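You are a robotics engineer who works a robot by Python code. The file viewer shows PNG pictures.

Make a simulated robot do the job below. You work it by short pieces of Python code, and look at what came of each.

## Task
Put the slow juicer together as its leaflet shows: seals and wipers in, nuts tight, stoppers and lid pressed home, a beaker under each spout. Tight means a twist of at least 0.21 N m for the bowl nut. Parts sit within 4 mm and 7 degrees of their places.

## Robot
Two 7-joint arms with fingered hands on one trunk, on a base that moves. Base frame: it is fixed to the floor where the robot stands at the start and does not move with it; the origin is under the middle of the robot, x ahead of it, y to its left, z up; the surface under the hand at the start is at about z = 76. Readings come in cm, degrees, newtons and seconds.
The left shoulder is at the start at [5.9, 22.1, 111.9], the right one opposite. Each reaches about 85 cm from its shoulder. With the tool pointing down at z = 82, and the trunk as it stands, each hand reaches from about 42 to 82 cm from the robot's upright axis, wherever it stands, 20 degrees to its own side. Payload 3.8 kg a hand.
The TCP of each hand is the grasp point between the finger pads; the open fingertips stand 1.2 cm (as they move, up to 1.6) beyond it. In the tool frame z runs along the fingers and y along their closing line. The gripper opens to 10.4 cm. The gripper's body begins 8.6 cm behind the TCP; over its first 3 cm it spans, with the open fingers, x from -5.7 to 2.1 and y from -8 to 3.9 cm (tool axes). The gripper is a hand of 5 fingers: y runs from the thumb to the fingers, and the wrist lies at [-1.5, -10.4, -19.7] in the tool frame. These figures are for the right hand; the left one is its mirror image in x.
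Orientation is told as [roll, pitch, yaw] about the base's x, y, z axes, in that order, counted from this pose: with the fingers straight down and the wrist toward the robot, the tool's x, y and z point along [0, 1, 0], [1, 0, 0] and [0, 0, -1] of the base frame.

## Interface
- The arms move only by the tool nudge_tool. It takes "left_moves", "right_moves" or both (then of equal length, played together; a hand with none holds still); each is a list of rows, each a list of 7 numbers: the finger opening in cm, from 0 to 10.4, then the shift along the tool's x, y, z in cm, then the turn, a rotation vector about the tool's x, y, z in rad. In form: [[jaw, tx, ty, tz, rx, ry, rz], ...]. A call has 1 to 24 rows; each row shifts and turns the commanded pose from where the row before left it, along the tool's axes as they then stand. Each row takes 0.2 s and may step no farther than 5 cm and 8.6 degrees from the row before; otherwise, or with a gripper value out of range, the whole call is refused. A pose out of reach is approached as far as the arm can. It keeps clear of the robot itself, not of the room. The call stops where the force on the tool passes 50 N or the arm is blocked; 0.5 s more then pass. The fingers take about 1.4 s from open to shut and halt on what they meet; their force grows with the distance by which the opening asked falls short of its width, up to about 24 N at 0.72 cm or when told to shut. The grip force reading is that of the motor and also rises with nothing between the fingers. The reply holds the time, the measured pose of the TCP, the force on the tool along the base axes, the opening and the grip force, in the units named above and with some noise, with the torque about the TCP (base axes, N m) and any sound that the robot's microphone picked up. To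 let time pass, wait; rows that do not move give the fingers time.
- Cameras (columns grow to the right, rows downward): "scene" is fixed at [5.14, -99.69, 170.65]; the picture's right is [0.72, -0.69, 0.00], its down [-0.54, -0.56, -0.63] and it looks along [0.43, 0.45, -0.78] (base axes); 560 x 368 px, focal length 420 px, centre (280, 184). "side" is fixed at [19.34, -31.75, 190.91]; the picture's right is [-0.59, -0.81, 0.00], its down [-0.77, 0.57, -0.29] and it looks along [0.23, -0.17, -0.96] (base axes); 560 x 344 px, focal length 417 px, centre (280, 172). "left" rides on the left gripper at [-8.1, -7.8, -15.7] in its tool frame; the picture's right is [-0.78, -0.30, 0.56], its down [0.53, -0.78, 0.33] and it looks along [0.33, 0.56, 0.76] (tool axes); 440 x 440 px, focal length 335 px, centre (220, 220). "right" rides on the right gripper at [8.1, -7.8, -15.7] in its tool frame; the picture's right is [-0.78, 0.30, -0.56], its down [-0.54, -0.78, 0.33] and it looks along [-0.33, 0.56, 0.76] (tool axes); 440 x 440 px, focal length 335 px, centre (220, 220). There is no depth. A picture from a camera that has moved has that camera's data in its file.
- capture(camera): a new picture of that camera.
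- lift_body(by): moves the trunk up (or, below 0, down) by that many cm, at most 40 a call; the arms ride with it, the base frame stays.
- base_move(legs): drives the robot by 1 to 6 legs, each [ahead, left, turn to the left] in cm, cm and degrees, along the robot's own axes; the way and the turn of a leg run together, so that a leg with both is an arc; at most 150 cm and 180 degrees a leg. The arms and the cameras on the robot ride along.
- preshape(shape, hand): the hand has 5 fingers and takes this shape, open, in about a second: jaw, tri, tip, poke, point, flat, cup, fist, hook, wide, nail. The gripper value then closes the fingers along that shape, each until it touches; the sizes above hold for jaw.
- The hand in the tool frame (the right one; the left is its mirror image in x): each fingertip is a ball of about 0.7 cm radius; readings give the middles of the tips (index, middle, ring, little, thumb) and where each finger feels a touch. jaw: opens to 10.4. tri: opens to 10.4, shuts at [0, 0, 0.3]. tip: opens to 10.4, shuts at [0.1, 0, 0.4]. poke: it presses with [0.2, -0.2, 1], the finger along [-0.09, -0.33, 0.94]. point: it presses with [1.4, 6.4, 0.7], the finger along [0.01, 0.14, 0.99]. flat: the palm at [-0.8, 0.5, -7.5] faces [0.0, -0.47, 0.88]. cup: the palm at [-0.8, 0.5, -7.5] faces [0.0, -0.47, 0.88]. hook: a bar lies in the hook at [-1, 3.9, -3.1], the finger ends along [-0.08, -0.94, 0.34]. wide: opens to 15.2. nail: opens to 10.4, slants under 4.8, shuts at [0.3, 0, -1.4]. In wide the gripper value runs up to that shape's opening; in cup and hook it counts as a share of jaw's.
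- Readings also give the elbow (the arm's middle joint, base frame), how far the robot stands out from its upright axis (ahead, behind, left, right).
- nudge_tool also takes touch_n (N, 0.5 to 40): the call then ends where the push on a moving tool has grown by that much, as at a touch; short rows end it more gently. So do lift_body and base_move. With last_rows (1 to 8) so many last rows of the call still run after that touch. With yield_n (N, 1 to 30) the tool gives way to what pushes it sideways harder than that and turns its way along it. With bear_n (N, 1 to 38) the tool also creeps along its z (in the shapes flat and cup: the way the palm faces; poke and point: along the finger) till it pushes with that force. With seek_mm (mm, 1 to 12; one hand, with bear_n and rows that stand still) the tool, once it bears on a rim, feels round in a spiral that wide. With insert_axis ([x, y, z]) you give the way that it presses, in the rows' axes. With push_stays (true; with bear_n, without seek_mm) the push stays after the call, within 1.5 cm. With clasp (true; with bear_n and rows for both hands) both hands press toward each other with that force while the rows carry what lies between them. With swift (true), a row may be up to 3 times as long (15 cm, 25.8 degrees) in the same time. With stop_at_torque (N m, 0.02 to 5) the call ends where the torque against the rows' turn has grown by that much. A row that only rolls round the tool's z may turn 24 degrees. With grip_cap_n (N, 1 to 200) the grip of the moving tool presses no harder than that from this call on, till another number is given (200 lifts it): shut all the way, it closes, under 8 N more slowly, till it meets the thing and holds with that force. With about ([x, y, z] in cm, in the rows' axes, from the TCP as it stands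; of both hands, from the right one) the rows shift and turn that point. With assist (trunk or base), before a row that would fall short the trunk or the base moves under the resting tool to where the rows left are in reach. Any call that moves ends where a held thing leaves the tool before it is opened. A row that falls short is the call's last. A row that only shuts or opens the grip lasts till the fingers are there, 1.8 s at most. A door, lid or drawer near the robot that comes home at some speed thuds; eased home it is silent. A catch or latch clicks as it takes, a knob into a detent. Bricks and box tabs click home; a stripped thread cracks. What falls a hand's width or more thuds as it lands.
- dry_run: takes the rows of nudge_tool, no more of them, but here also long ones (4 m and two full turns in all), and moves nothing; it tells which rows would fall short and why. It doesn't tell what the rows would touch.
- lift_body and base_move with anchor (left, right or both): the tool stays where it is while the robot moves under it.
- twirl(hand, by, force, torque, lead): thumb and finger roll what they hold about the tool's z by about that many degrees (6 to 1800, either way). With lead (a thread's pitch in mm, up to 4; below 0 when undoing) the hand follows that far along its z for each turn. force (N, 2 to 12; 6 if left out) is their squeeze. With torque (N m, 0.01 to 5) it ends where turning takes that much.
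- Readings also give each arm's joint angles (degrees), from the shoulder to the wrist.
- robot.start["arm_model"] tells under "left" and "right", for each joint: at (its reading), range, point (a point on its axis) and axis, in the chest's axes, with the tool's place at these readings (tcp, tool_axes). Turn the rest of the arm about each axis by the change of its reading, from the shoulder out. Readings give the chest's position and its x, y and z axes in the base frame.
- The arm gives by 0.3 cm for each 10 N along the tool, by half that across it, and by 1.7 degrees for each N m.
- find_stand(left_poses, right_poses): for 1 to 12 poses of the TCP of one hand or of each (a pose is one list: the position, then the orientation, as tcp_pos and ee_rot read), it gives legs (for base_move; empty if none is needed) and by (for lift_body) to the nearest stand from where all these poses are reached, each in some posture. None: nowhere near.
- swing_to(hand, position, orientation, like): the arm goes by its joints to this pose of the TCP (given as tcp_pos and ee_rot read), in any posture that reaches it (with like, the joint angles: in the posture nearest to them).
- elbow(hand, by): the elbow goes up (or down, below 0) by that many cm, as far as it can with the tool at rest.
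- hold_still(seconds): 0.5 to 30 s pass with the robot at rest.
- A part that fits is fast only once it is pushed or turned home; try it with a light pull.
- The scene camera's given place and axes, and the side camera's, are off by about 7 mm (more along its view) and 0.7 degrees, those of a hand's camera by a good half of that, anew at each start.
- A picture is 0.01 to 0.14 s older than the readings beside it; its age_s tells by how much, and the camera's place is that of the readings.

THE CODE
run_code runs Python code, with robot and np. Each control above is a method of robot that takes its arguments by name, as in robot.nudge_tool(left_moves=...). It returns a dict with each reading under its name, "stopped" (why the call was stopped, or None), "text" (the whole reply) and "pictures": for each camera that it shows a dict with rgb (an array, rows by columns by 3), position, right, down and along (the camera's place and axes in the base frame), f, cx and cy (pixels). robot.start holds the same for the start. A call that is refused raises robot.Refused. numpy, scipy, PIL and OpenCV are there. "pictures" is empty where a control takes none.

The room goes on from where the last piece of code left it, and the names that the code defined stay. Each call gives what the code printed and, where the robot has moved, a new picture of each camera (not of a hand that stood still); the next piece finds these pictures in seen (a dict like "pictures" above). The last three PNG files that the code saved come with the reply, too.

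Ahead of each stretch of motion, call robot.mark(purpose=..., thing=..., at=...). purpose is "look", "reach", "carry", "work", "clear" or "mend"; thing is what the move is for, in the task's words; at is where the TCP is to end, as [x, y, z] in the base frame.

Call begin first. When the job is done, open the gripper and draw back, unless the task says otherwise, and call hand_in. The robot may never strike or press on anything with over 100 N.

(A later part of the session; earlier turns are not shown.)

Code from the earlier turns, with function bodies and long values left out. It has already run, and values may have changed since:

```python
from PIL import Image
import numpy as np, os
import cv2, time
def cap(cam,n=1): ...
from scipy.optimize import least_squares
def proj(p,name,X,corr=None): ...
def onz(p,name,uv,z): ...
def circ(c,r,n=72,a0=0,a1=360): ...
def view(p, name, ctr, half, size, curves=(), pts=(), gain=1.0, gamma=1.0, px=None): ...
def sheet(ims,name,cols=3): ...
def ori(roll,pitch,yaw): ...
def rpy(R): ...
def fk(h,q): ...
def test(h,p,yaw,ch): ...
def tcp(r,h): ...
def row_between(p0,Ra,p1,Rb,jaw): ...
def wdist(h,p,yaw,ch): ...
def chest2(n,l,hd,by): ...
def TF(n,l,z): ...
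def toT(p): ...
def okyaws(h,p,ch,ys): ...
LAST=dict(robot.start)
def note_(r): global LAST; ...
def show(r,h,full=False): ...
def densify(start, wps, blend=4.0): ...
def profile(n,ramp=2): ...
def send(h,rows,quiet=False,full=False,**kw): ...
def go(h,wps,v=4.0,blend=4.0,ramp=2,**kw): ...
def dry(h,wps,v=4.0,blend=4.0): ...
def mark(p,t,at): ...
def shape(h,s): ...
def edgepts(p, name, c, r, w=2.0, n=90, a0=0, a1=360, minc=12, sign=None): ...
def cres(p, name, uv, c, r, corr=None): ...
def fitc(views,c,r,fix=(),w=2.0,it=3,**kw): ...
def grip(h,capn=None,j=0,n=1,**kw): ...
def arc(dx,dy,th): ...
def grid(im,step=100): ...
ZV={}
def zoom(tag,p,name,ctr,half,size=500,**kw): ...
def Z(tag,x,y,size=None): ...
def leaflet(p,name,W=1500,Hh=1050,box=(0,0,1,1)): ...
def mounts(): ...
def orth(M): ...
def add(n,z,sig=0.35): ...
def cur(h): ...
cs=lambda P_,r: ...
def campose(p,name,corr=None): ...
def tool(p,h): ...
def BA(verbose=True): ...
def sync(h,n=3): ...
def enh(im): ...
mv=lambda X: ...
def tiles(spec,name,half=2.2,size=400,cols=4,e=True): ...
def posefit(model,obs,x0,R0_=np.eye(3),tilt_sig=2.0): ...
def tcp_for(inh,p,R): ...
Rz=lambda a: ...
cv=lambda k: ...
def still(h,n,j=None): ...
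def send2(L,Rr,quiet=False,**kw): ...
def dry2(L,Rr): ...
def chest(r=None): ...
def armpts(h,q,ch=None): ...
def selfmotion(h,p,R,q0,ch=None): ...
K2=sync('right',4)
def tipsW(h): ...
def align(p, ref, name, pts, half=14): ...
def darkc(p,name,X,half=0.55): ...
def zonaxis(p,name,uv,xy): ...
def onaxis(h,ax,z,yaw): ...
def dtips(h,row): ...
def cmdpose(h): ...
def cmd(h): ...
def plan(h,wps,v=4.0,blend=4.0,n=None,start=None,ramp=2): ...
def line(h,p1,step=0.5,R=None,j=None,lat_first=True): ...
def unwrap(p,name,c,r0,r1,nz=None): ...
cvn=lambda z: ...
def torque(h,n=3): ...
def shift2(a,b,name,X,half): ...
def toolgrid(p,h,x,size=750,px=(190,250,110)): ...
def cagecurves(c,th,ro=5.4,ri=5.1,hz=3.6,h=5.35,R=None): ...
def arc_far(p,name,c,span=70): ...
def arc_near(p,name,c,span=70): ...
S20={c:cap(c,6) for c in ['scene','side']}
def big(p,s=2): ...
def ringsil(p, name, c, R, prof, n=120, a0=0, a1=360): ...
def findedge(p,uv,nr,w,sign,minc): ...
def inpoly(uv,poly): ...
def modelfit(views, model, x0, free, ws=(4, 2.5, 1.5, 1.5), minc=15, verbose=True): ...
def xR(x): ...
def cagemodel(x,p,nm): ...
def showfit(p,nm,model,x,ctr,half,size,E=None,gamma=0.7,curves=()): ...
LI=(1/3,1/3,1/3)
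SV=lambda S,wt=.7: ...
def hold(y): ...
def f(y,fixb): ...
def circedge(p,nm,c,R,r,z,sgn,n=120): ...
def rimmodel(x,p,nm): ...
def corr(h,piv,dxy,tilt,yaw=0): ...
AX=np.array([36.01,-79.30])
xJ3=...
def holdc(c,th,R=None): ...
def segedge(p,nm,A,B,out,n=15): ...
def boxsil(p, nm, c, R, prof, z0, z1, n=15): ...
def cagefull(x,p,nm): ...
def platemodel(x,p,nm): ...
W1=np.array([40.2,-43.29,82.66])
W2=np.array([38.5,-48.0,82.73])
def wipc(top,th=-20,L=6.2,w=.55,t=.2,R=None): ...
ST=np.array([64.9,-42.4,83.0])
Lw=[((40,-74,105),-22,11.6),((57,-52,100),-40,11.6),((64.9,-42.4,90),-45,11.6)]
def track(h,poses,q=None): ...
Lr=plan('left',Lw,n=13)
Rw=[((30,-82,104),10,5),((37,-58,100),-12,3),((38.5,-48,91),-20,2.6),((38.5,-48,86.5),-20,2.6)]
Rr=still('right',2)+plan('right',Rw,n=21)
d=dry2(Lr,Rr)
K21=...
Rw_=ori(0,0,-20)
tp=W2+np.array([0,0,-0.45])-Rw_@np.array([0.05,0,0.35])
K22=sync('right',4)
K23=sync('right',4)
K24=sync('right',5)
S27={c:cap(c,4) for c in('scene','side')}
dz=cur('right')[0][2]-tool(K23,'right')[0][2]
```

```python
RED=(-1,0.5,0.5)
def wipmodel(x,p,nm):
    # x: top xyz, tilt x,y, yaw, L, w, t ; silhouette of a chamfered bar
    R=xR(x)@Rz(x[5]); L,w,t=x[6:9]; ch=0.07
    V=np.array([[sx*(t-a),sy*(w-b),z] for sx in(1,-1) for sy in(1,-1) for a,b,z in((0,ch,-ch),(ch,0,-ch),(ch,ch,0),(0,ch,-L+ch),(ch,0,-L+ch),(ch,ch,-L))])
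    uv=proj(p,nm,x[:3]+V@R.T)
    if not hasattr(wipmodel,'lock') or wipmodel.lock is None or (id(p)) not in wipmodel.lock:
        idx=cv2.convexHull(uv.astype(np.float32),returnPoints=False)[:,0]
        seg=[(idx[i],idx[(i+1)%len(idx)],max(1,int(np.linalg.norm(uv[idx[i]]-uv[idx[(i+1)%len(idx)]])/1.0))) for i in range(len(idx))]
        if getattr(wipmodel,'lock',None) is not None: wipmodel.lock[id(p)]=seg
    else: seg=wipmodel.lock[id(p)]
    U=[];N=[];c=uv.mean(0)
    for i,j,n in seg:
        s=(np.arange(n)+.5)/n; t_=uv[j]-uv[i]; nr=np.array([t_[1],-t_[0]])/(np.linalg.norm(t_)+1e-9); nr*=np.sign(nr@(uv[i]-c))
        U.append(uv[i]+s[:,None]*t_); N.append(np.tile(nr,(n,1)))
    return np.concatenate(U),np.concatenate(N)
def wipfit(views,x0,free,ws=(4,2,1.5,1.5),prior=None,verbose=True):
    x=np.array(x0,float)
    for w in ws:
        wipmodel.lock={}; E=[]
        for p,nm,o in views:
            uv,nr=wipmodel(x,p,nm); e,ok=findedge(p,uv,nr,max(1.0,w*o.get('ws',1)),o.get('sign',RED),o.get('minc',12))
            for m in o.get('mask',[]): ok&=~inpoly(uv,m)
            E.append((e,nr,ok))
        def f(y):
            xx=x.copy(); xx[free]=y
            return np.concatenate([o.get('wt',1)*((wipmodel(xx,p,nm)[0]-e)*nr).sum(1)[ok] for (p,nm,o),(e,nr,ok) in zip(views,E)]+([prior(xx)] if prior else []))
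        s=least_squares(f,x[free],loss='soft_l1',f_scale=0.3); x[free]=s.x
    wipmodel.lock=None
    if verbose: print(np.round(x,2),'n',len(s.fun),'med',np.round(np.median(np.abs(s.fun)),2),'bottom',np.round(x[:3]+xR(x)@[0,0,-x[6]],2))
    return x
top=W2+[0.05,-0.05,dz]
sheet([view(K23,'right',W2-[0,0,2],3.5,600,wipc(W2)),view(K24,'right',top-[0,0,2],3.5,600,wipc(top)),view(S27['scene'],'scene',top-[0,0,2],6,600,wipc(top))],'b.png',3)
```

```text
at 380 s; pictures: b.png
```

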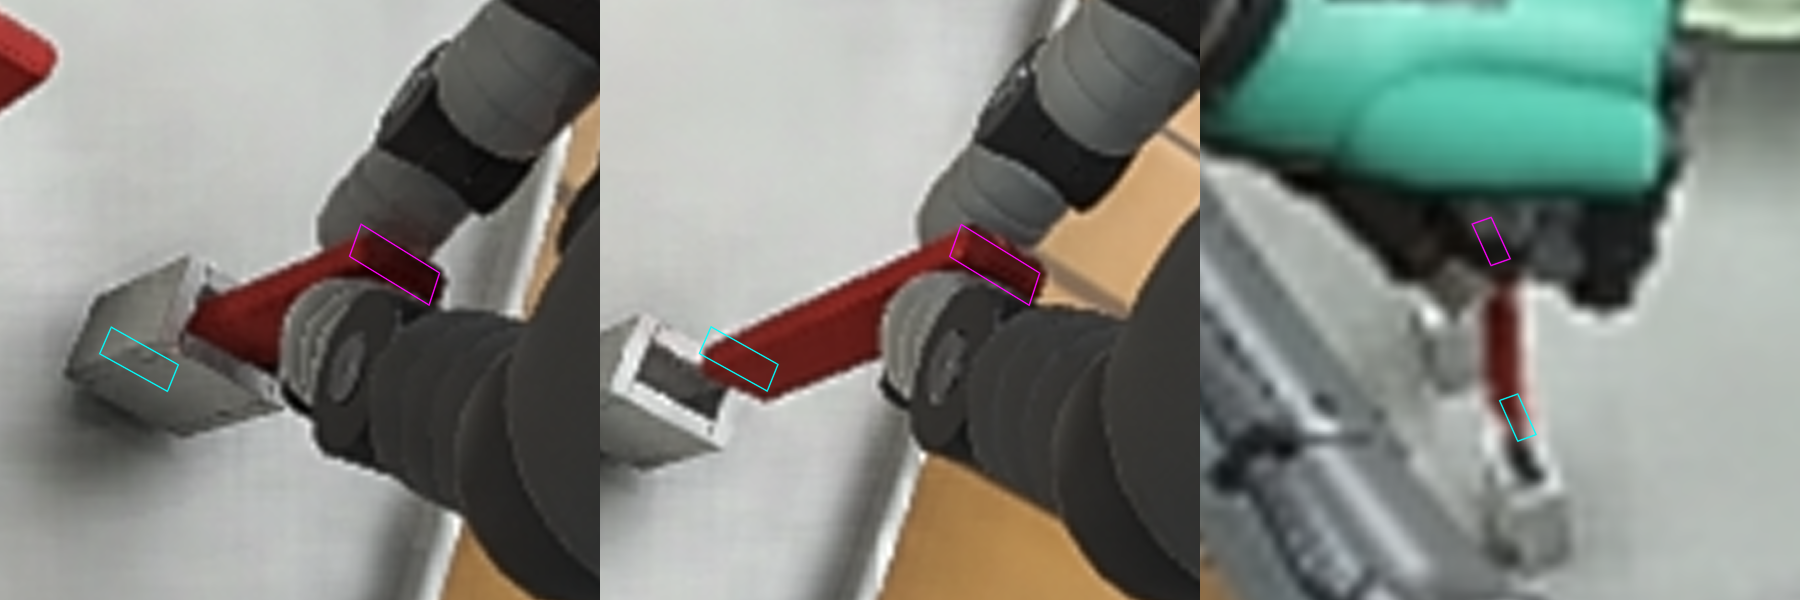

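```python
thumbR=[(196,293),(200,279),(210,274),(222,279),(235,283),(260,283),(260,330),(196,330)]
mS=lambda S,top:[tuple(q) for q in proj(S,'scene',top+[0,0,-1.3])+np.array([(-15,0),(15,0),(15,-30),(-15,-30)])]
xw0=wipfit([(K22,'right',dict(mask=[[(150,260),(186,270),(200,300),(150,320)]])),(K21,'right',dict(mask=[[(130,270),(160,280),(172,305),(130,320)]])),(K2,'right',dict(mask=[[tuple(q) for q in proj(K2,'right',W2-[0,0,4])+np.array([(-40,-30),(8,-30),(12,30),(-40,30)])]])),(S20['scene'],'scene',dict(ws=.5,wt=.5))],[*W2,0,0,-20,6.2,.55,.2],[0,1,2,3,4,5,7,8])
x0=xw0.copy(); x0[:3]=top
xw=wipfit([(K24,'right',dict(mask=[thumbR])),(S27['scene'],'scene',dict(ws=.5,wt=.7,mask=[mS(S27['scene'],top)]))],x0,[0,1,2,3,4,6],prior=lambda x:np.array([(x[2]-top[2])/0.03]))
sheet([showfit(K22,'right',wipmodel,xw0,W2-[0,0,2],3,600),showfit(K24,'right',wipmodel,xw,top-[0,0,2],3,600),showfit(S27['scene'],'scene',wipmodel,xw,top-[0,0,3],5,600)],'a.png',3)
pt,Rt=tool(K24,'right'); inhW=(Rt.T@(xw[:3]-pt),Rt.T@xR(xw)@Rz(xw[5])); print(inhW[0],Rt.T@(xw[:3]+xR(xw)@[0,0,-xw[6]]-pt))
```

```text
[ 38.49 -48.02  82.75  -0.15   0.16 -15.87   6.2    0.56   0.21] n 252 med 0.13 bottom [ 38.48 -48.03  76.55]
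[ 38.64 -48.23  87.12   0.95   2.34 -15.87   6.38   0.56   0.21] n 126 med 0.21 bottom [ 38.38 -48.12  80.74]
[-0.01  0.1  -0.22] [ 0.02 -0.16  6.15]
at 380 s; pictures: a.png
```

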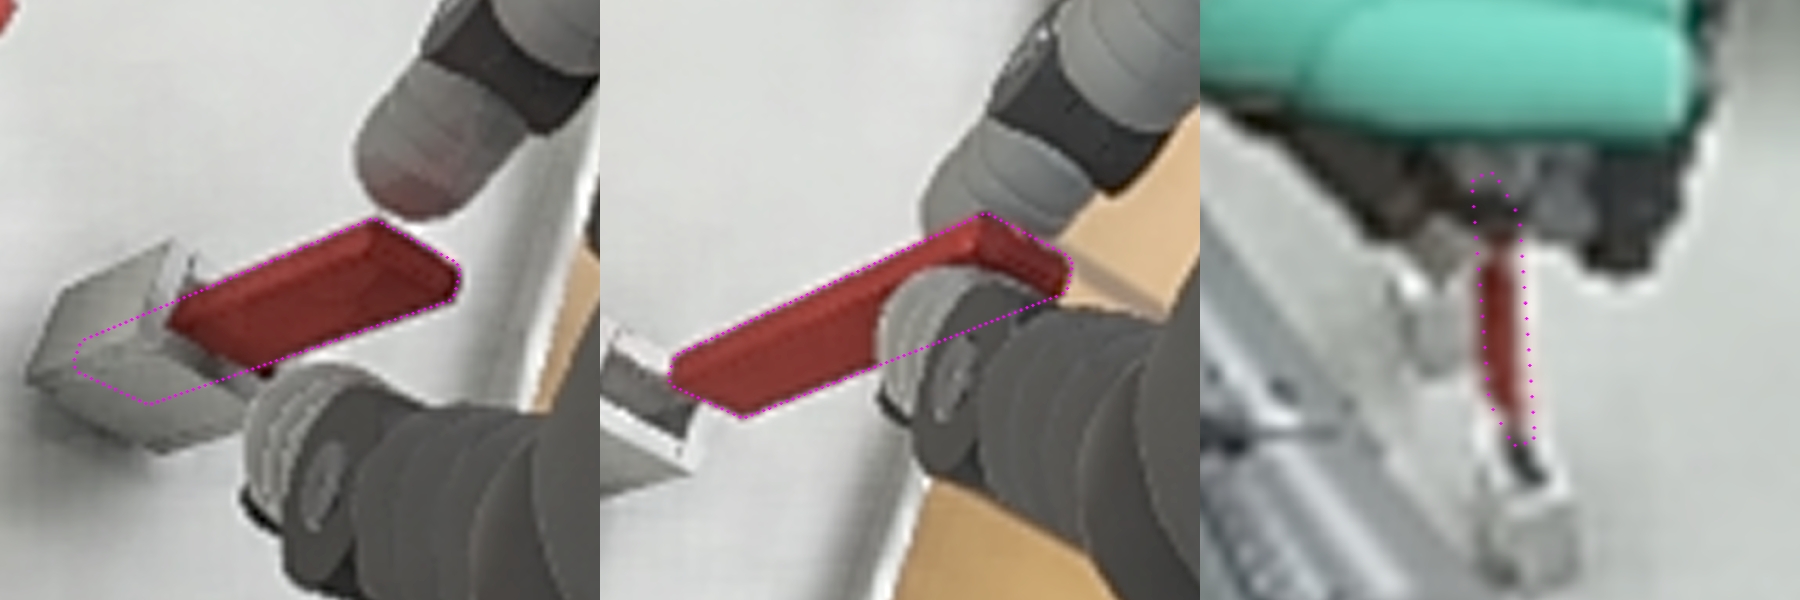

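```python
x0=xw.copy(); x0[6]=6.33; x0[5]=-20
xw=wipfit([(K24,'right',dict(mask=[thumbR]))],x0,[0,1,2,3,4,5],prior=lambda x:np.array([(x[2]-top[2])/0.03]))
inhW=(Rt.T@(xw[:3]-pt),Rt.T@xR(xw)@Rz(xw[5])); print(inhW[0],Rt.T@(xw[:3]+xR(xw)@[0,0,-xw[6]]-pt))
CG=np.array([36.13,-79.48,96.4]); CY=8.7
slot=lambda s,c=None,th=None:(CG if c is None else c)[:2]+s*5.64*np.array([np.cos(np.radians(CY if th is None else th)),np.sin(np.radians(CY if th is None else th))])
pA,RA=tcp_for(inhW,(*slot(1),97.2+6.33),Rz(CY)); print(pA,rpy(RA))
wps=[((39,-51,96),-17,0),((41,-64,106),-4,0),(pA+[0,0,4.5],RA,0),(pA,RA,0)]
d=dry('right',wps,v=3.0)
if 'every row' in d['text']:
    r=go('right',wps,v=3.0,blend=2.5,full=True)
    K25=sync('right',6); S28={c:cap(c,4) for c in('scene','side')}
    pt,Rt=tool(K25,'right'); top=pt+Rt@inhW[0]
    sheet([view(K25,'right',(*slot(1),96),5,800,holdc(CG,CY)[:1]+wipc(top,R=Rt@inhW[1],L=6.33),gamma=.7),view(S28['side'],'side',(*AX,98),9,800,holdc(CG,CY)[:2]+wipc(top,R=Rt@inhW[1],L=6.33))],'a.png',2)
```

```text
[ 38.66 -48.22  87.11   1.07   2.59 -12.6    6.33   0.56   0.21] n 105 med 0.12 bottom [ 38.37 -48.1   80.79]
[-0.    0.12 -0.22] [ 0.03 -0.18  6.1 ]
[ 41.6  -78.63 103.3 ] [-0.31 -2.68  1.05]
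18 rows: every row is in reach
t 384.3 stopped: None
  right pos [41.72, -78.65, 103.35] rot [-0.2, -2.5, 0.9] F [-0.5, -0.4, -0.3] T [0.0, 0.02, 0.01] open 0.37 grip 10.0
   q [85.7, 58.9, -55.2, 113.2, 74.6, -78.0, 25.3] elbow [2.44, -91.96, 109.33]
   tips [[0.14, 0.72, 0.24], [-0.83, -0.1, -5.81], [-2.49, -0.47, -6.59], [-3.7, -0.65, -7.17], [0.07, -0.82, 0.19]]
   | right_touch: [[0.12, 0.18, 0.27], -, -, -, [0.07, -0.34, 0.23]]
   | right joints allow a turn about the tool's z of: [170.0, -170.0]
at 384 s; pictures: scene, right, side, a.png
```

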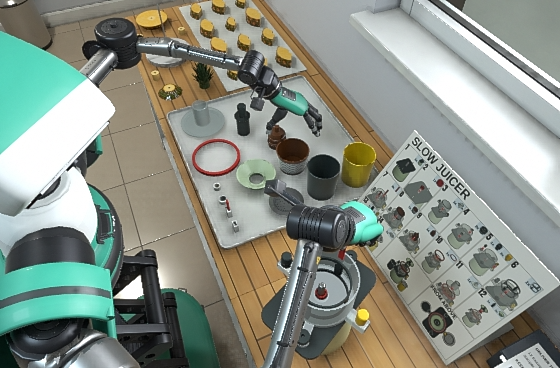

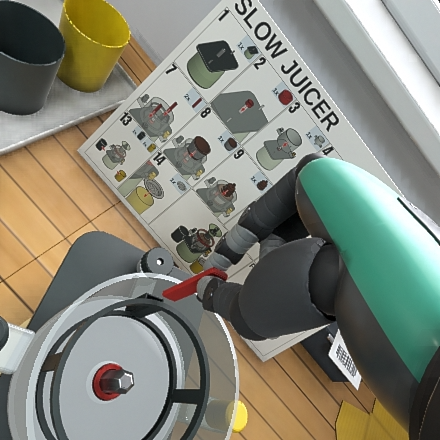

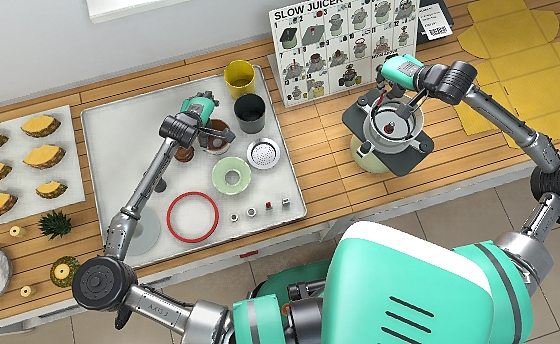

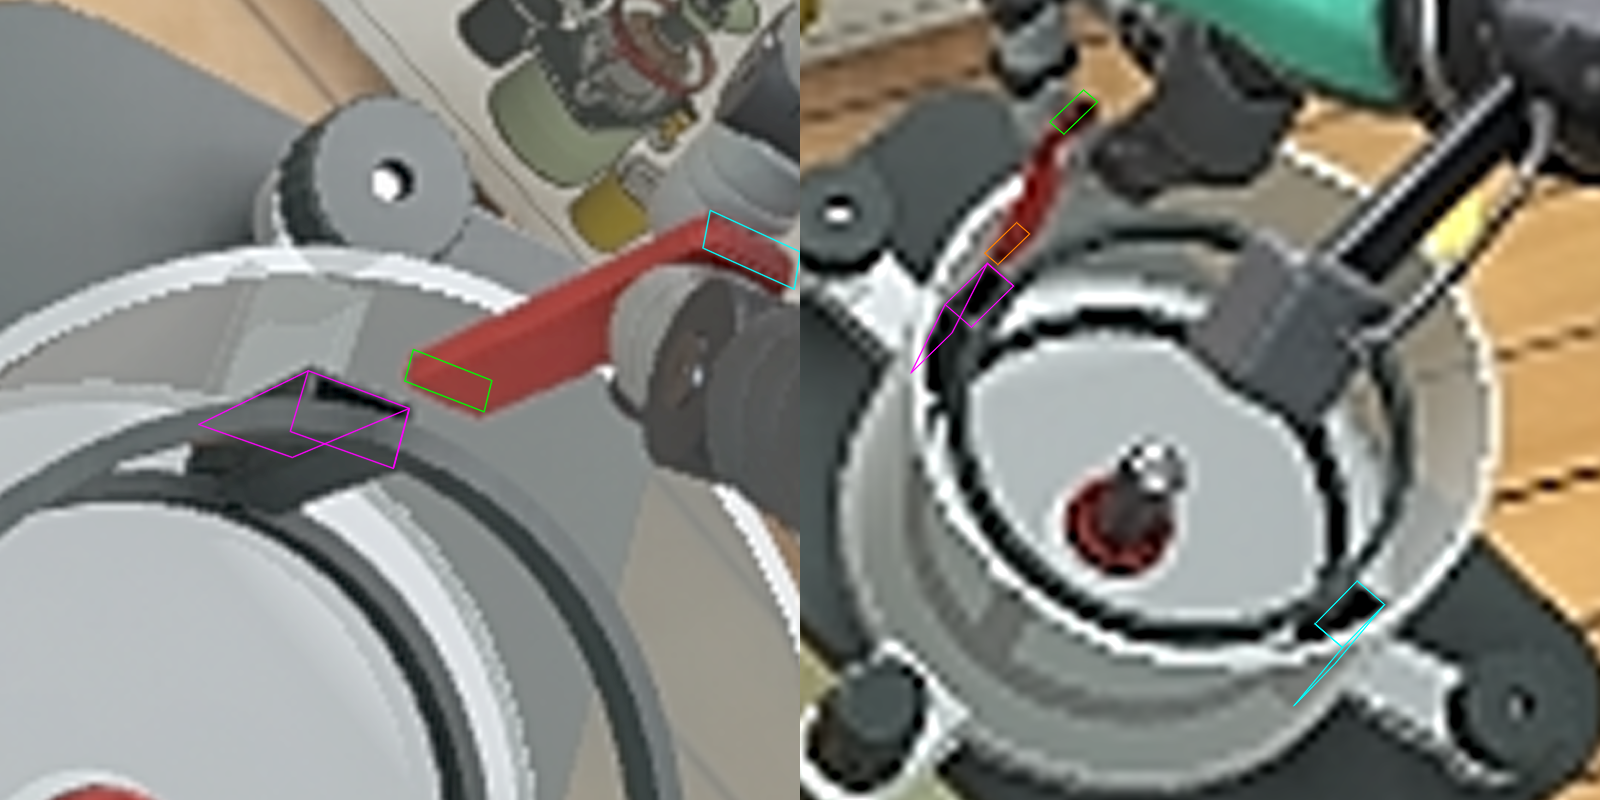

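```python
x0=xw.copy(); x0[:3]=top; Rr_=Rt@inhW[1]; x0[3:5]=0; x0[5]=CY
xw2=wipfit([(K25,'right',dict(mask=[thumbR]))],x0,[0,1,2,3,4,5],prior=lambda x:np.array([(x[2]-top[2])/0.03]))
hmK=[(160,275),(200,260),(440,150),(440,440),(260,360),(165,305)]
xc=modelfit([(K25,'right',dict(sign=LI,minc=8,mask=[hmK]))],cagefull,[*CG,0,0,*xJ3[5:],CY,0.44],[0,1,2,9])
xc=modelfit([(K25,'right',dict(sign=LI,minc=8,mask=[hmK]))],cagefull,[*CG,0,0,*xJ3[5:],CY,0.44],[0,1,9])
print('slot',slot(1,xc,xc[9]))
im=view(K25,'right',(*slot(1),95.5),2,900,gamma=.6); ZV['a']=(K25,'right',*view.last)
sheet([im,showfit(K25,'right',cagefull,xc,(*AX,95),8,900)],'a.png',2)
```

```text
[ 41.74 -78.68 103.6    0.35   1.1    3.6    6.33   0.56   0.21] n 118 med 0.13 bottom [ 41.62 -78.64  97.27]
[ 36.15 -79.44  96.5    0.     0.     5.22   4.88   0.76   5.72   8.61   0.44] n 413 med 0.13
[ 36.17 -79.47  96.4    0.     0.     5.22   4.88   0.76   5.72   8.58   0.44] n 413 med 0.25
slot [ 41.75 -78.63]
at 384 s; pictures: a.png
```

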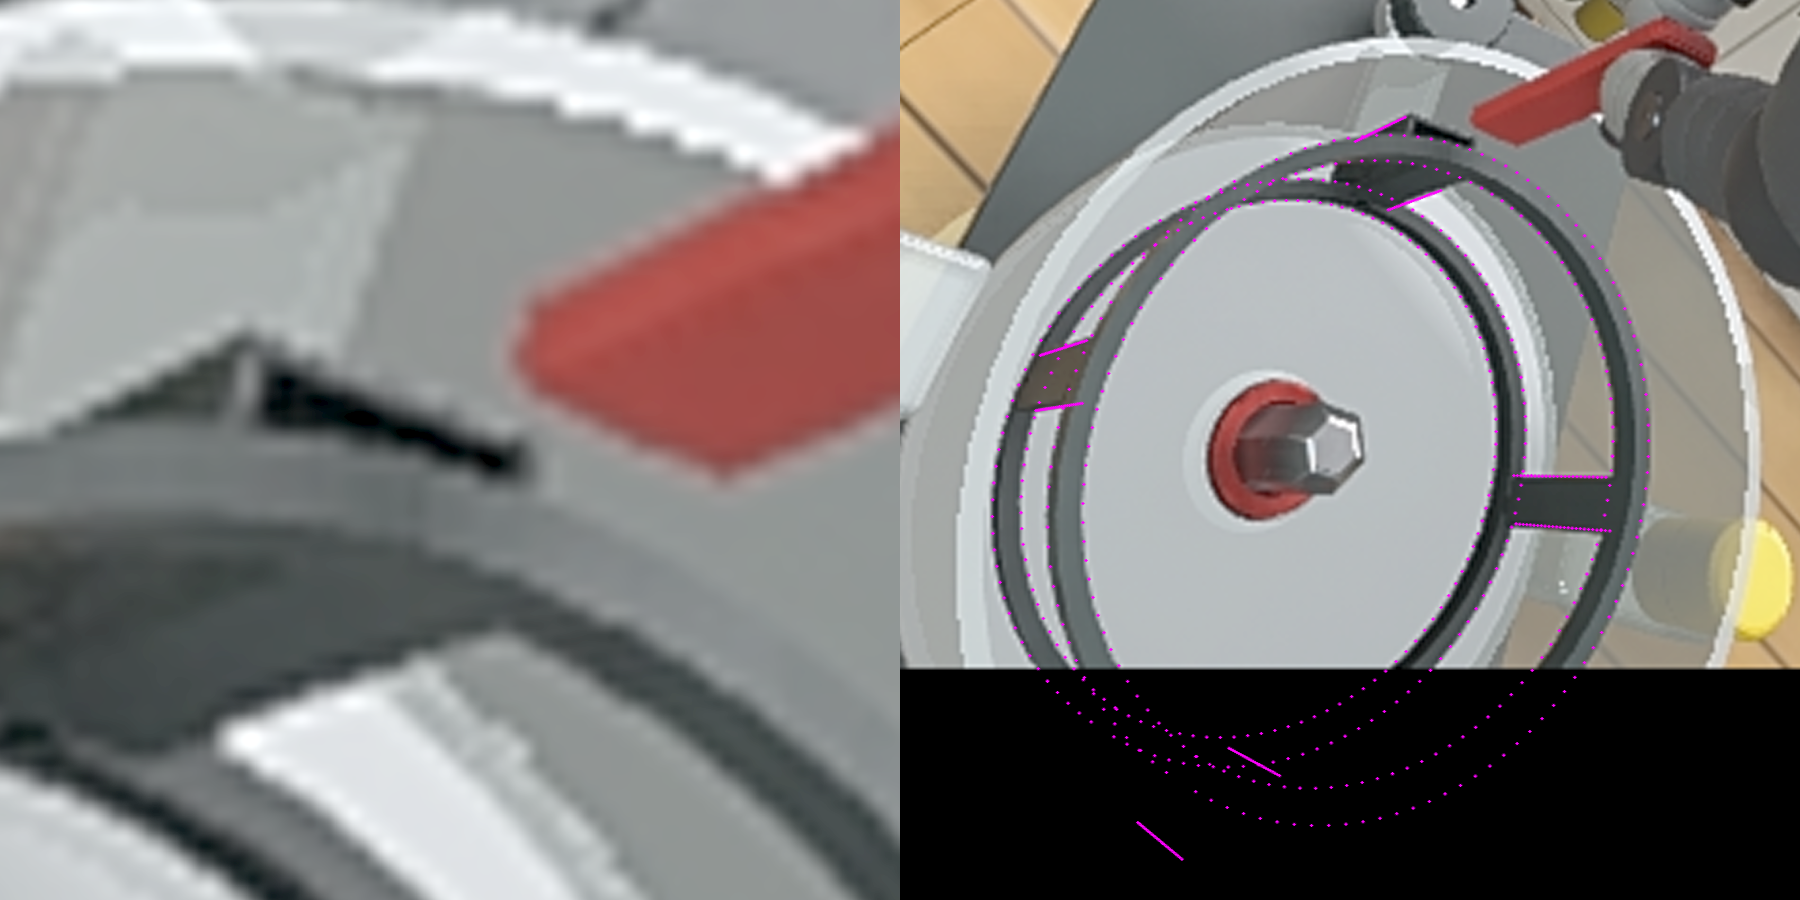

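```python
for zt in(94.55,94.7):
    a=onz(K25,'right',Z('a',265,366)[2],zt); b=onz(K25,'right',Z('a',527,448)[2],zt); print(np.round(a,2),np.round(b,2),np.linalg.norm(a-b),np.round((a+b)[:2]/2-0.275*np.array([.989,.149]),2))
bot=xw2[:3]+xR(xw2)@[0,0,-6.33]
p1,R1=corr('right',bot,np.array([41.72,-78.61])-bot[:2],xw2[3:5],3.5); p1[2]-=97.27-95.0; print(p1,rpy(R1))
r=send('right',line('right',p1,0.45,R=R1),touch_n=2,full=True)
K26=sync('right',6)
pt,Rt=tool(K26,'right'); top=pt+Rt@inhW[0]; x0=xw2.copy(); x0[:3]=top; x0[3:5]=0; x0[5]=CY
xw3=wipfit([(K26,'right',dict(mask=[thumbR]))],x0,[0,1,2,3,4,5],prior=lambda x:np.array([(x[2]-top[2])/0.03]))
xc=modelfit([(K26,'right',dict(sign=LI,minc=8,mask=[hmK]))],cagefull,[*CG,0,0,*xJ3[5:],CY,0.44],[0,1,2,9]); print('slot',slot(1,xc,xc[9]))
im=view(K26,'right',(*slot(1),95),2,900,gamma=.6); ZV['a']=(K26,'right',*view.last)
sheet([im,view(K26,'right',(*slot(1),95),2,900,holdc(xc[:3],xc[9])[:1]+wipc(xw3[:3],R=xR(xw3)@Rz(xw3[5]),L=6.33),gamma=.6)],'a.png',2)
```

```text
[ 41.99 -77.98  94.55] [ 42.26 -79.3   94.55] 1.3480021472362984 [ 41.86 -78.68]
[ 41.93 -77.93  94.7 ] [ 42.2  -79.24  94.7 ] 1.3396897226394853 [ 41.8  -78.63]
[ 41.59 -78.55 101.03] [-0.66 -3.77  4.55]
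t 386.0 stopped: None
  right pos [41.73, -78.71, 100.99] rot [-0.7, -3.9, 4.3] F [0.0, 0.0, -0.6] T [0.0, 0.01, 0.04] open 0.41 grip 9.7
   q [83.6, 61.6, -57.3, 114.9, 74.7, -71.7, 22.0] elbow [0.87, -91.96, 109.0]
   tips [[0.09, 0.63, 0.33], [-0.83, -0.1, -5.81], [-2.49, -0.41, -6.49], [-3.7, -0.65, -7.17], [0.12, -0.82, 0.16]]
   | right_touch: [[0.13, 0.22, 0.38], -, -, -, [0.09, -0.34, 0.28]]
   | right joints allow a turn about the tool's z of: [170.0, -170.0]
[ 41.76 -78.6  101.24  -0.09  -1.08   6.81   6.33   0.56   0.21] n 99 med 0.13 bottom [ 41.88 -78.61  94.91]
[ 36.18 -79.53  96.45   0.     0.     5.22   4.88   0.76   5.72   8.58   0.44] n 372 med 0.13
slot [ 41.76 -78.69]
at 386 s; pictures: scene, right, side, a.png
```

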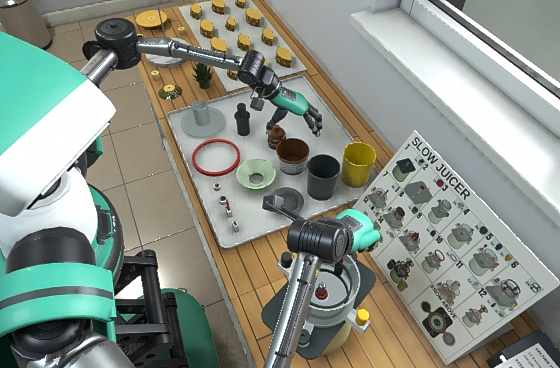

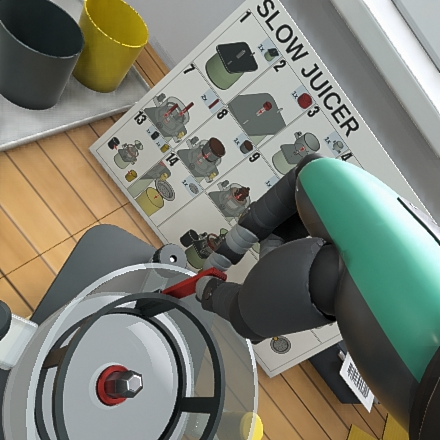

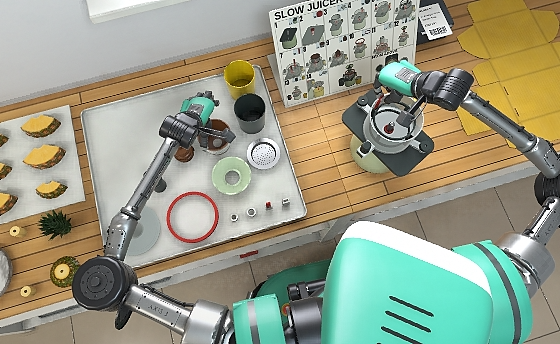

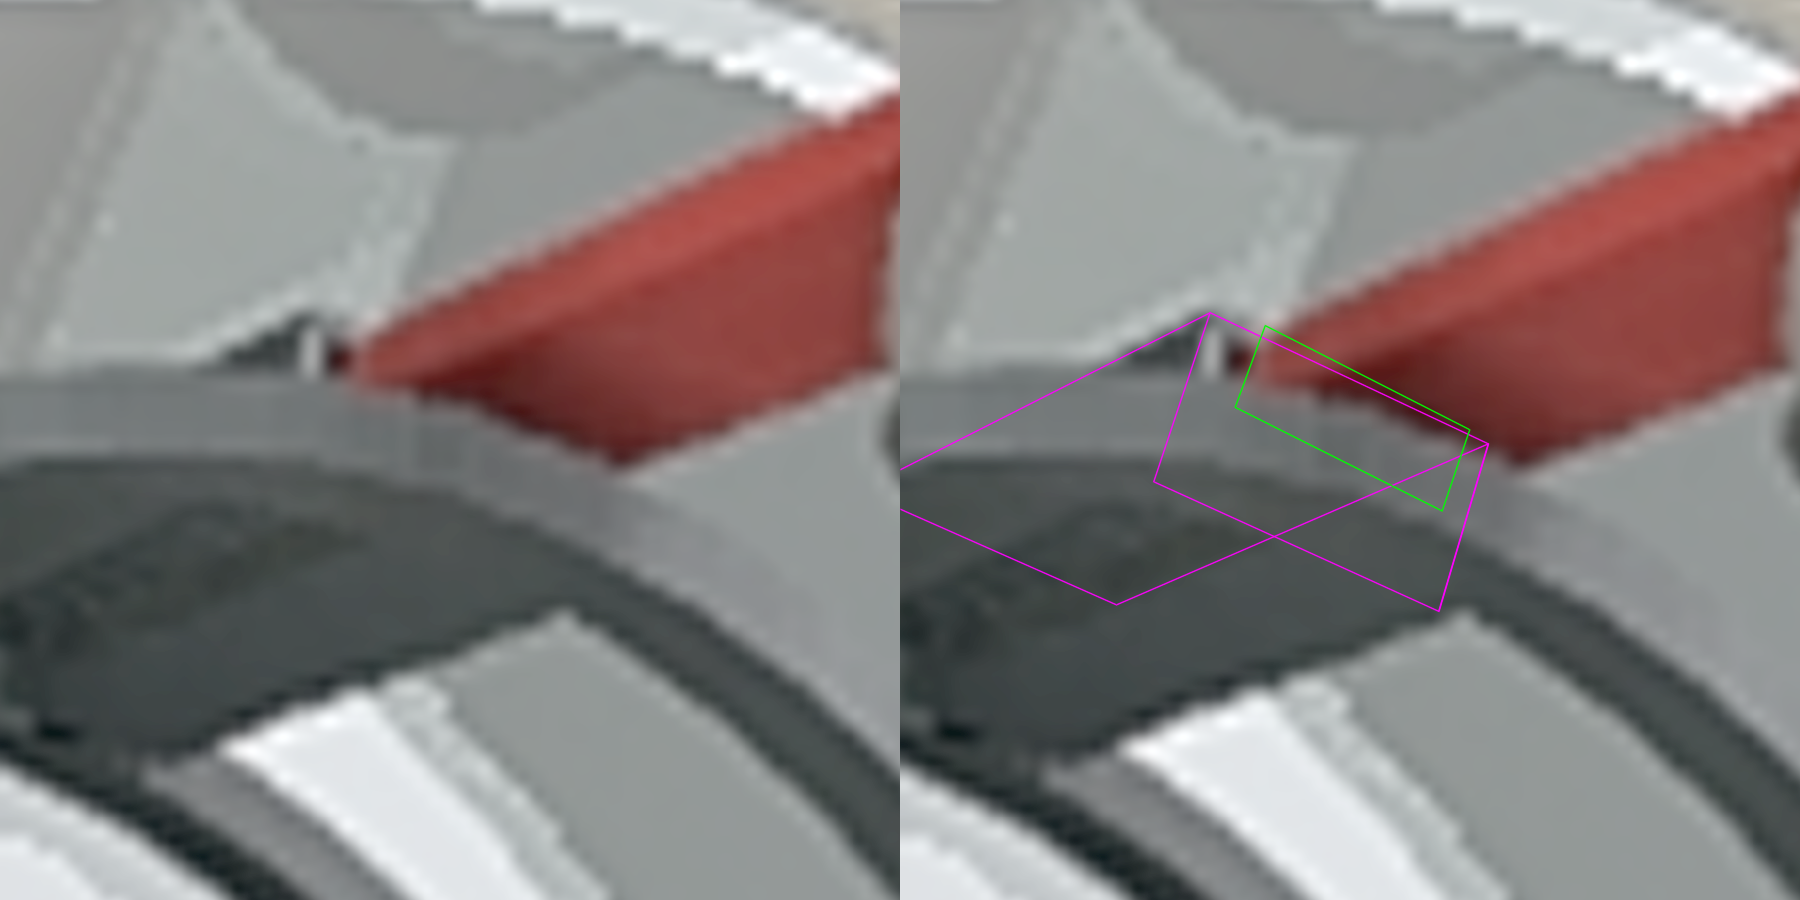

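```python
p1,R1=corr('right',xw3[:3],(-0.09,-0.06),(0,0)); p1[2]=99.6
r=send('right',line('right',p1,0.25),touch_n=2,full=True)
K27=sync('right',5)
pt,Rt=tool(K27,'right'); top=pt+Rt@inhW[0]; x0=xw3.copy(); x0[:3]=top
sheet([view(K27,'right',(*slot(1),96.5),3.5,900,gamma=.6),view(K27,'right',(*slot(1),96.5),3.5,900,holdc(xc[:3],xc[9])[:1]+wipc(top,R=xR(xw3)@Rz(xw3[5]),L=6.33),gamma=.6)],'a.png',2)
```

```text
t 387.6 stopped: None
  right pos [41.52, -78.65, 99.65] rot [-0.8, -3.9, 4.3] F [-0.5, -0.8, -0.1] T [0.02, 0.02, 0.02] open 0.41 grip 9.8
   q [81.8, 62.5, -57.9, 115.8, 73.5, -69.9, 22.2] elbow [1.06, -92.18, 108.6]
   tips [[0.21, 0.4, 0.23], [-0.83, -0.1, -5.81], [-2.5, -0.36, -6.57], [-3.63, -0.54, -7.04], [0.1, -0.55, 0.27]]
   | right_touch: [[0.19, 0.22, 0.17], -, -, -, [0.18, -0.31, 0.22]]
   | right joints allow a turn about the tool's z of: [170.0, -180.0]
at 388 s; pictures: scene, right, side, a.png
```

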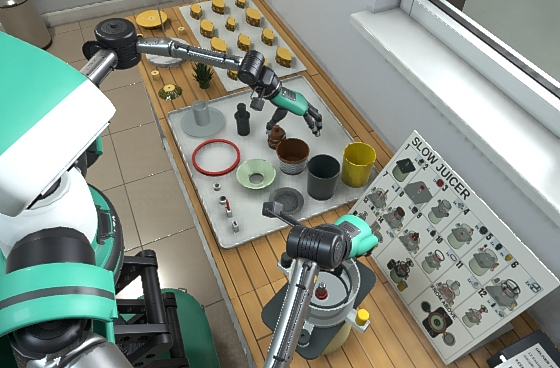

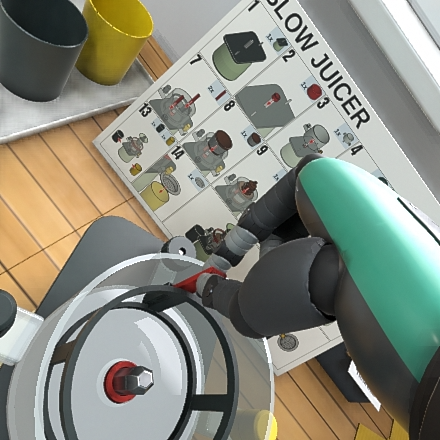

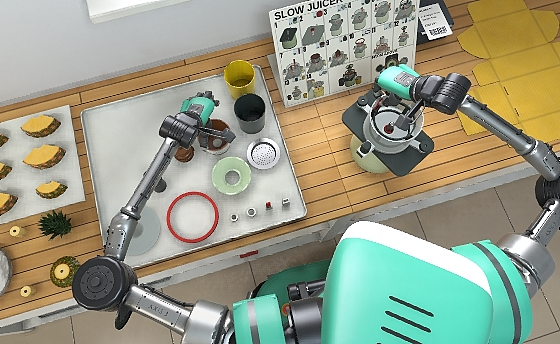

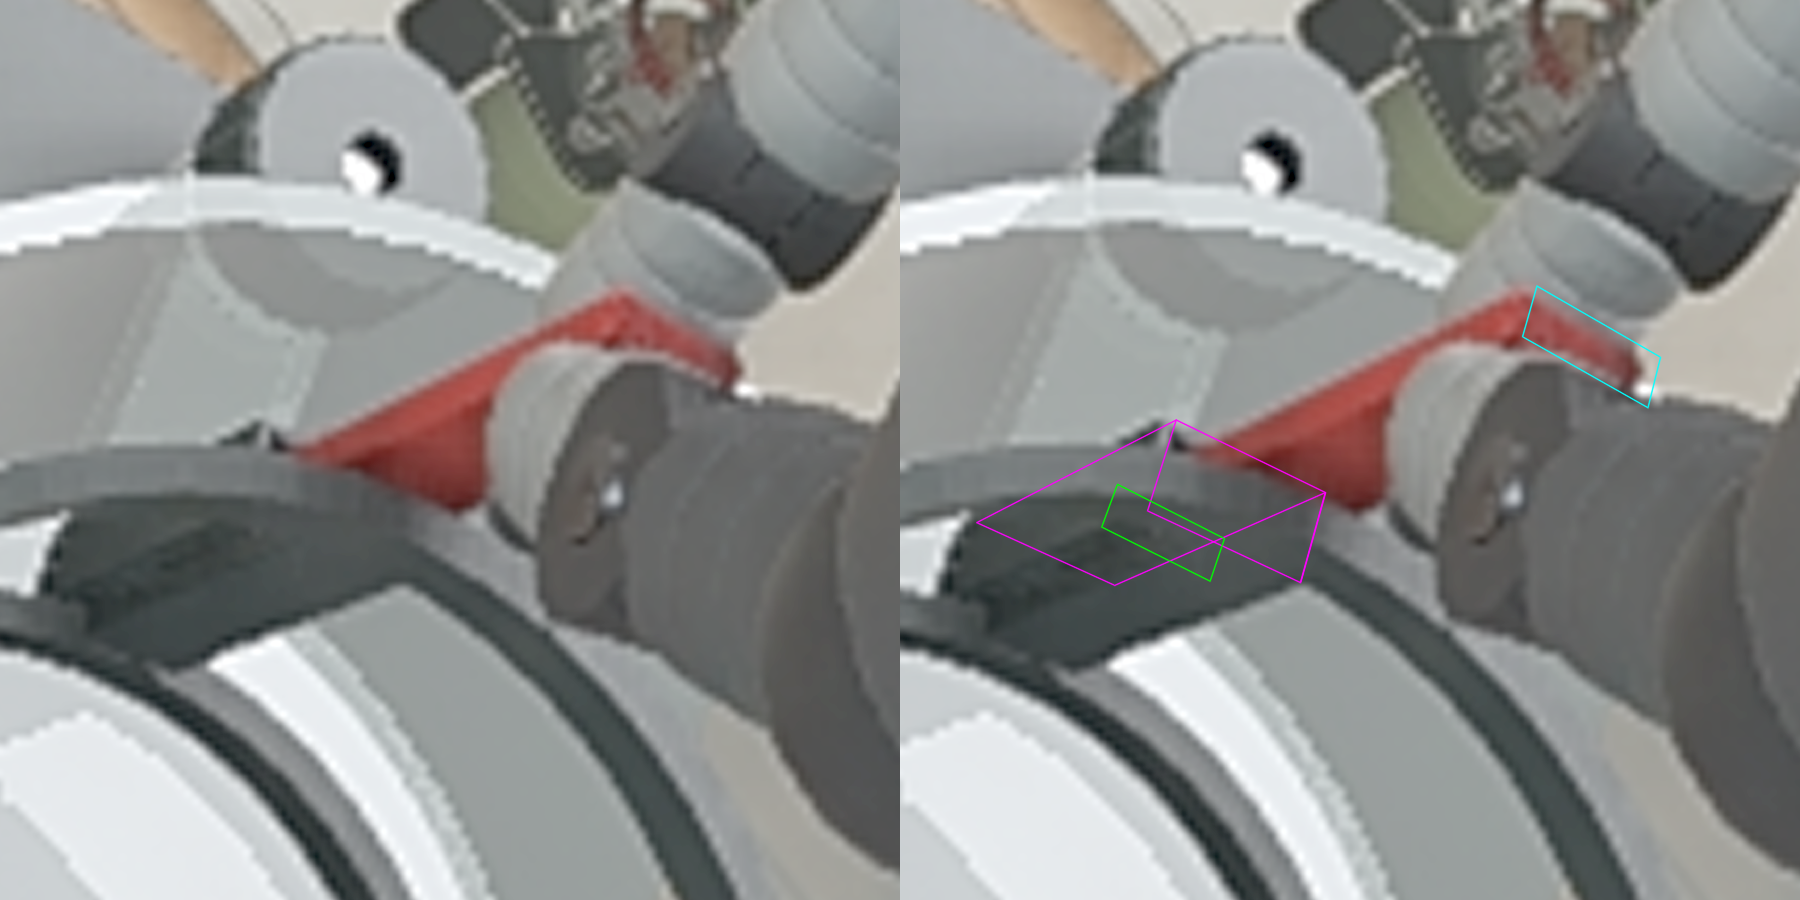

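```python
mark('clear','red wiper',(41.6,-78.6,101))
r=send('right',[[1.6,0,0,0,0,0,0],[1.8,0,0,-0.3,0,0,0],[1.8,0,0,-1.0,0,0,0]],full=True)
K28=sync('right',5); S29={c:cap(c,4) for c in('scene','side')}
tS=np.array([*slot(1),97.05])
sheet([view(K28,'right',(*slot(1),96.5),3.5,900,wipc(tS,CY,6.33)[:1],gamma=.6),view(S29['side'],'side',(*AX,97),9,900,wipc(tS,CY,6.33)[:1])],'a.png',2)
```

```text
t 389.4 stopped: None
  right pos [41.66, -78.72, 100.77] rot [-0.7, -3.9, 4.3] F [0.4, -0.2, -0.3] T [0.01, 0.01, 0.02] open 1.94 grip 0.1
   q [83.1, 61.9, -57.0, 115.3, 74.7, -71.6, 22.0] elbow [0.78, -91.8, 108.96]
   tips [[-0.05, 1.6, 0.34], [-0.87, -0.28, -4.74], [-2.53, -0.65, -5.62], [-3.65, -0.78, -6.21], [0.08, -1.74, 0.3]]
   | right joints allow a turn about the tool's z of: [170.0, -170.0]
at 389 s; pictures: scene, right, side, a.png
```

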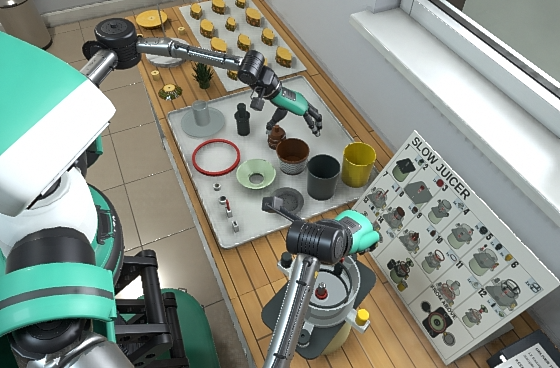

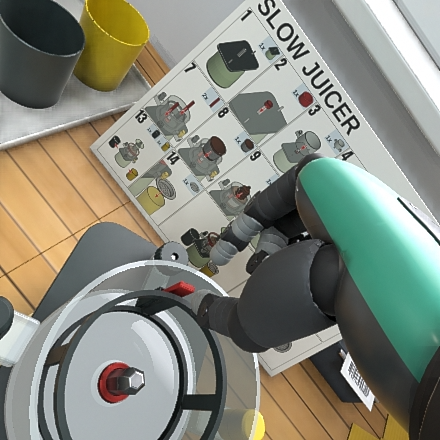

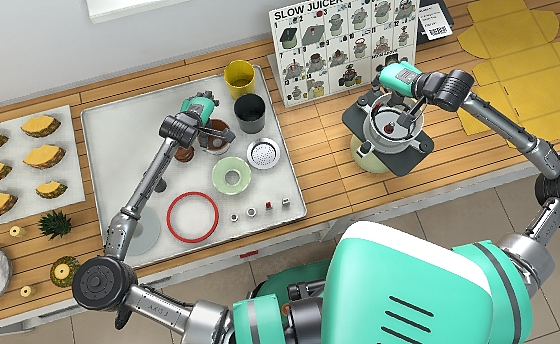

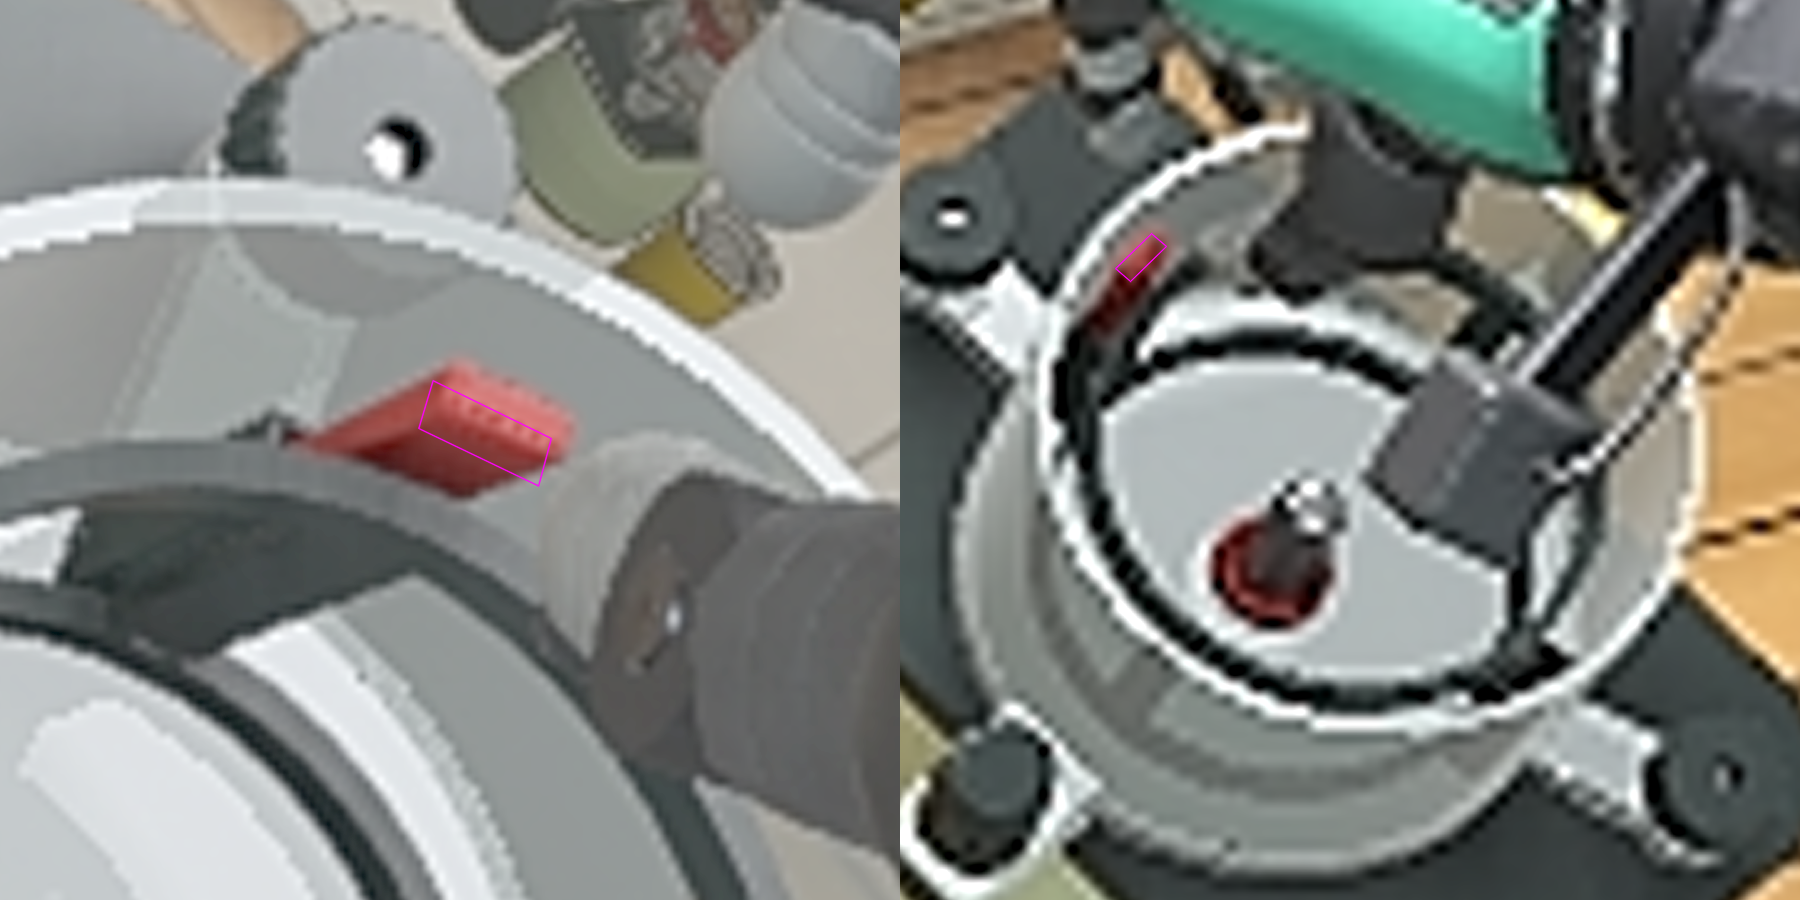

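```python
ringm=lambda p:[tuple(q) for q in np.concatenate([proj(p,'right',circ(CG,5.3,40,-40,60)),proj(p,'right',circ(CG-[0,0,3],3.5,40,60,-40))])]
xs=wipfit([(K28,'right',dict(mask=[ringm(K28)])),(S29['side'],'side',dict(ws=.5,wt=.3))],[*slot(1),97.25,0,0,CY,6.33,.56,.21],[0,1,2,3,4],prior=lambda x:np.r_[((x[:3]+xR(x)@[0,0,-3.5])[:2]-slot(1))/0.04])
u=np.array([np.cos(np.radians(CY)),np.sin(np.radians(CY))]); print('R top',(xs[:2]-AX)@u)
p0,R0_=cmd('right'); th=np.array([0.05,-1.72,0.3])
ball=np.r_[xs[:2]-u*((xs[:2]-AX)@u-5.5),xs[2]+0.7]; tp=ball-R0_@th; print(tp,p0)
mark('work','red wiper',tp)
go('right',[(tp+[0,0,1.3],None,1.8)],v=1.2,quiet=True)
r=send('right',line('right',tp-[0,0,0.8],0.25),touch_n=6,full=True)
K29=sync('right',4); print(tipsW('right')[4])
Image.fromarray(view(K29,'right',(*slot(1),96.5),3.5,900,wipc(xs[:3],CY,6.33)[:1],gamma=.6)).save('a.png')
```

```text
[ 41.85 -78.62  97.34   0.67   2.16   8.7    6.33   0.56   0.21] n 72 med 0.11 bottom [ 41.61 -78.55  91.02]
R top 5.877168178296753
[ 43.17 -78.59  98.46] [ 41.43 -78.65 100.88]
t 392.8 stopped: stopped in row 9 (right hand): the force on the tool changed by as much as was asked; the commanded pose now lies on the row's line, as far along as the tool got
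  right pos [43.04, -78.55, 97.98] rot [-0.7, -3.8, 4.3] F [-1.5, 0.3, 0.2] T [-0.01, -0.02, 0.01] open 1.88 grip 0.0
   q [80.5, 59.6, -58.7, 113.0, 71.1, -69.0, 21.8] elbow [1.96, -91.65, 107.63]
   tips [[-0.05, 1.6, 0.34], [-0.87, -0.28, -4.74], [-2.53, -0.65, -5.62], [-3.65, -0.78, -6.21], [0.03, -1.77, 0.37]]
   | right_touch: [-, -, -, -, [0.03, -1.43, 0.41]]
   | right joints allow a turn about the tool's z of: [160.0, -170.0]
   | stopped in row 9 (right hand): the force on the tool changed by as much as was asked; the commanded pose now lies on the row's line, as far along as the tool got
[ 41.25 -78.67  97.58]
at 393 s; pictures: scene, right, side, a.png
```

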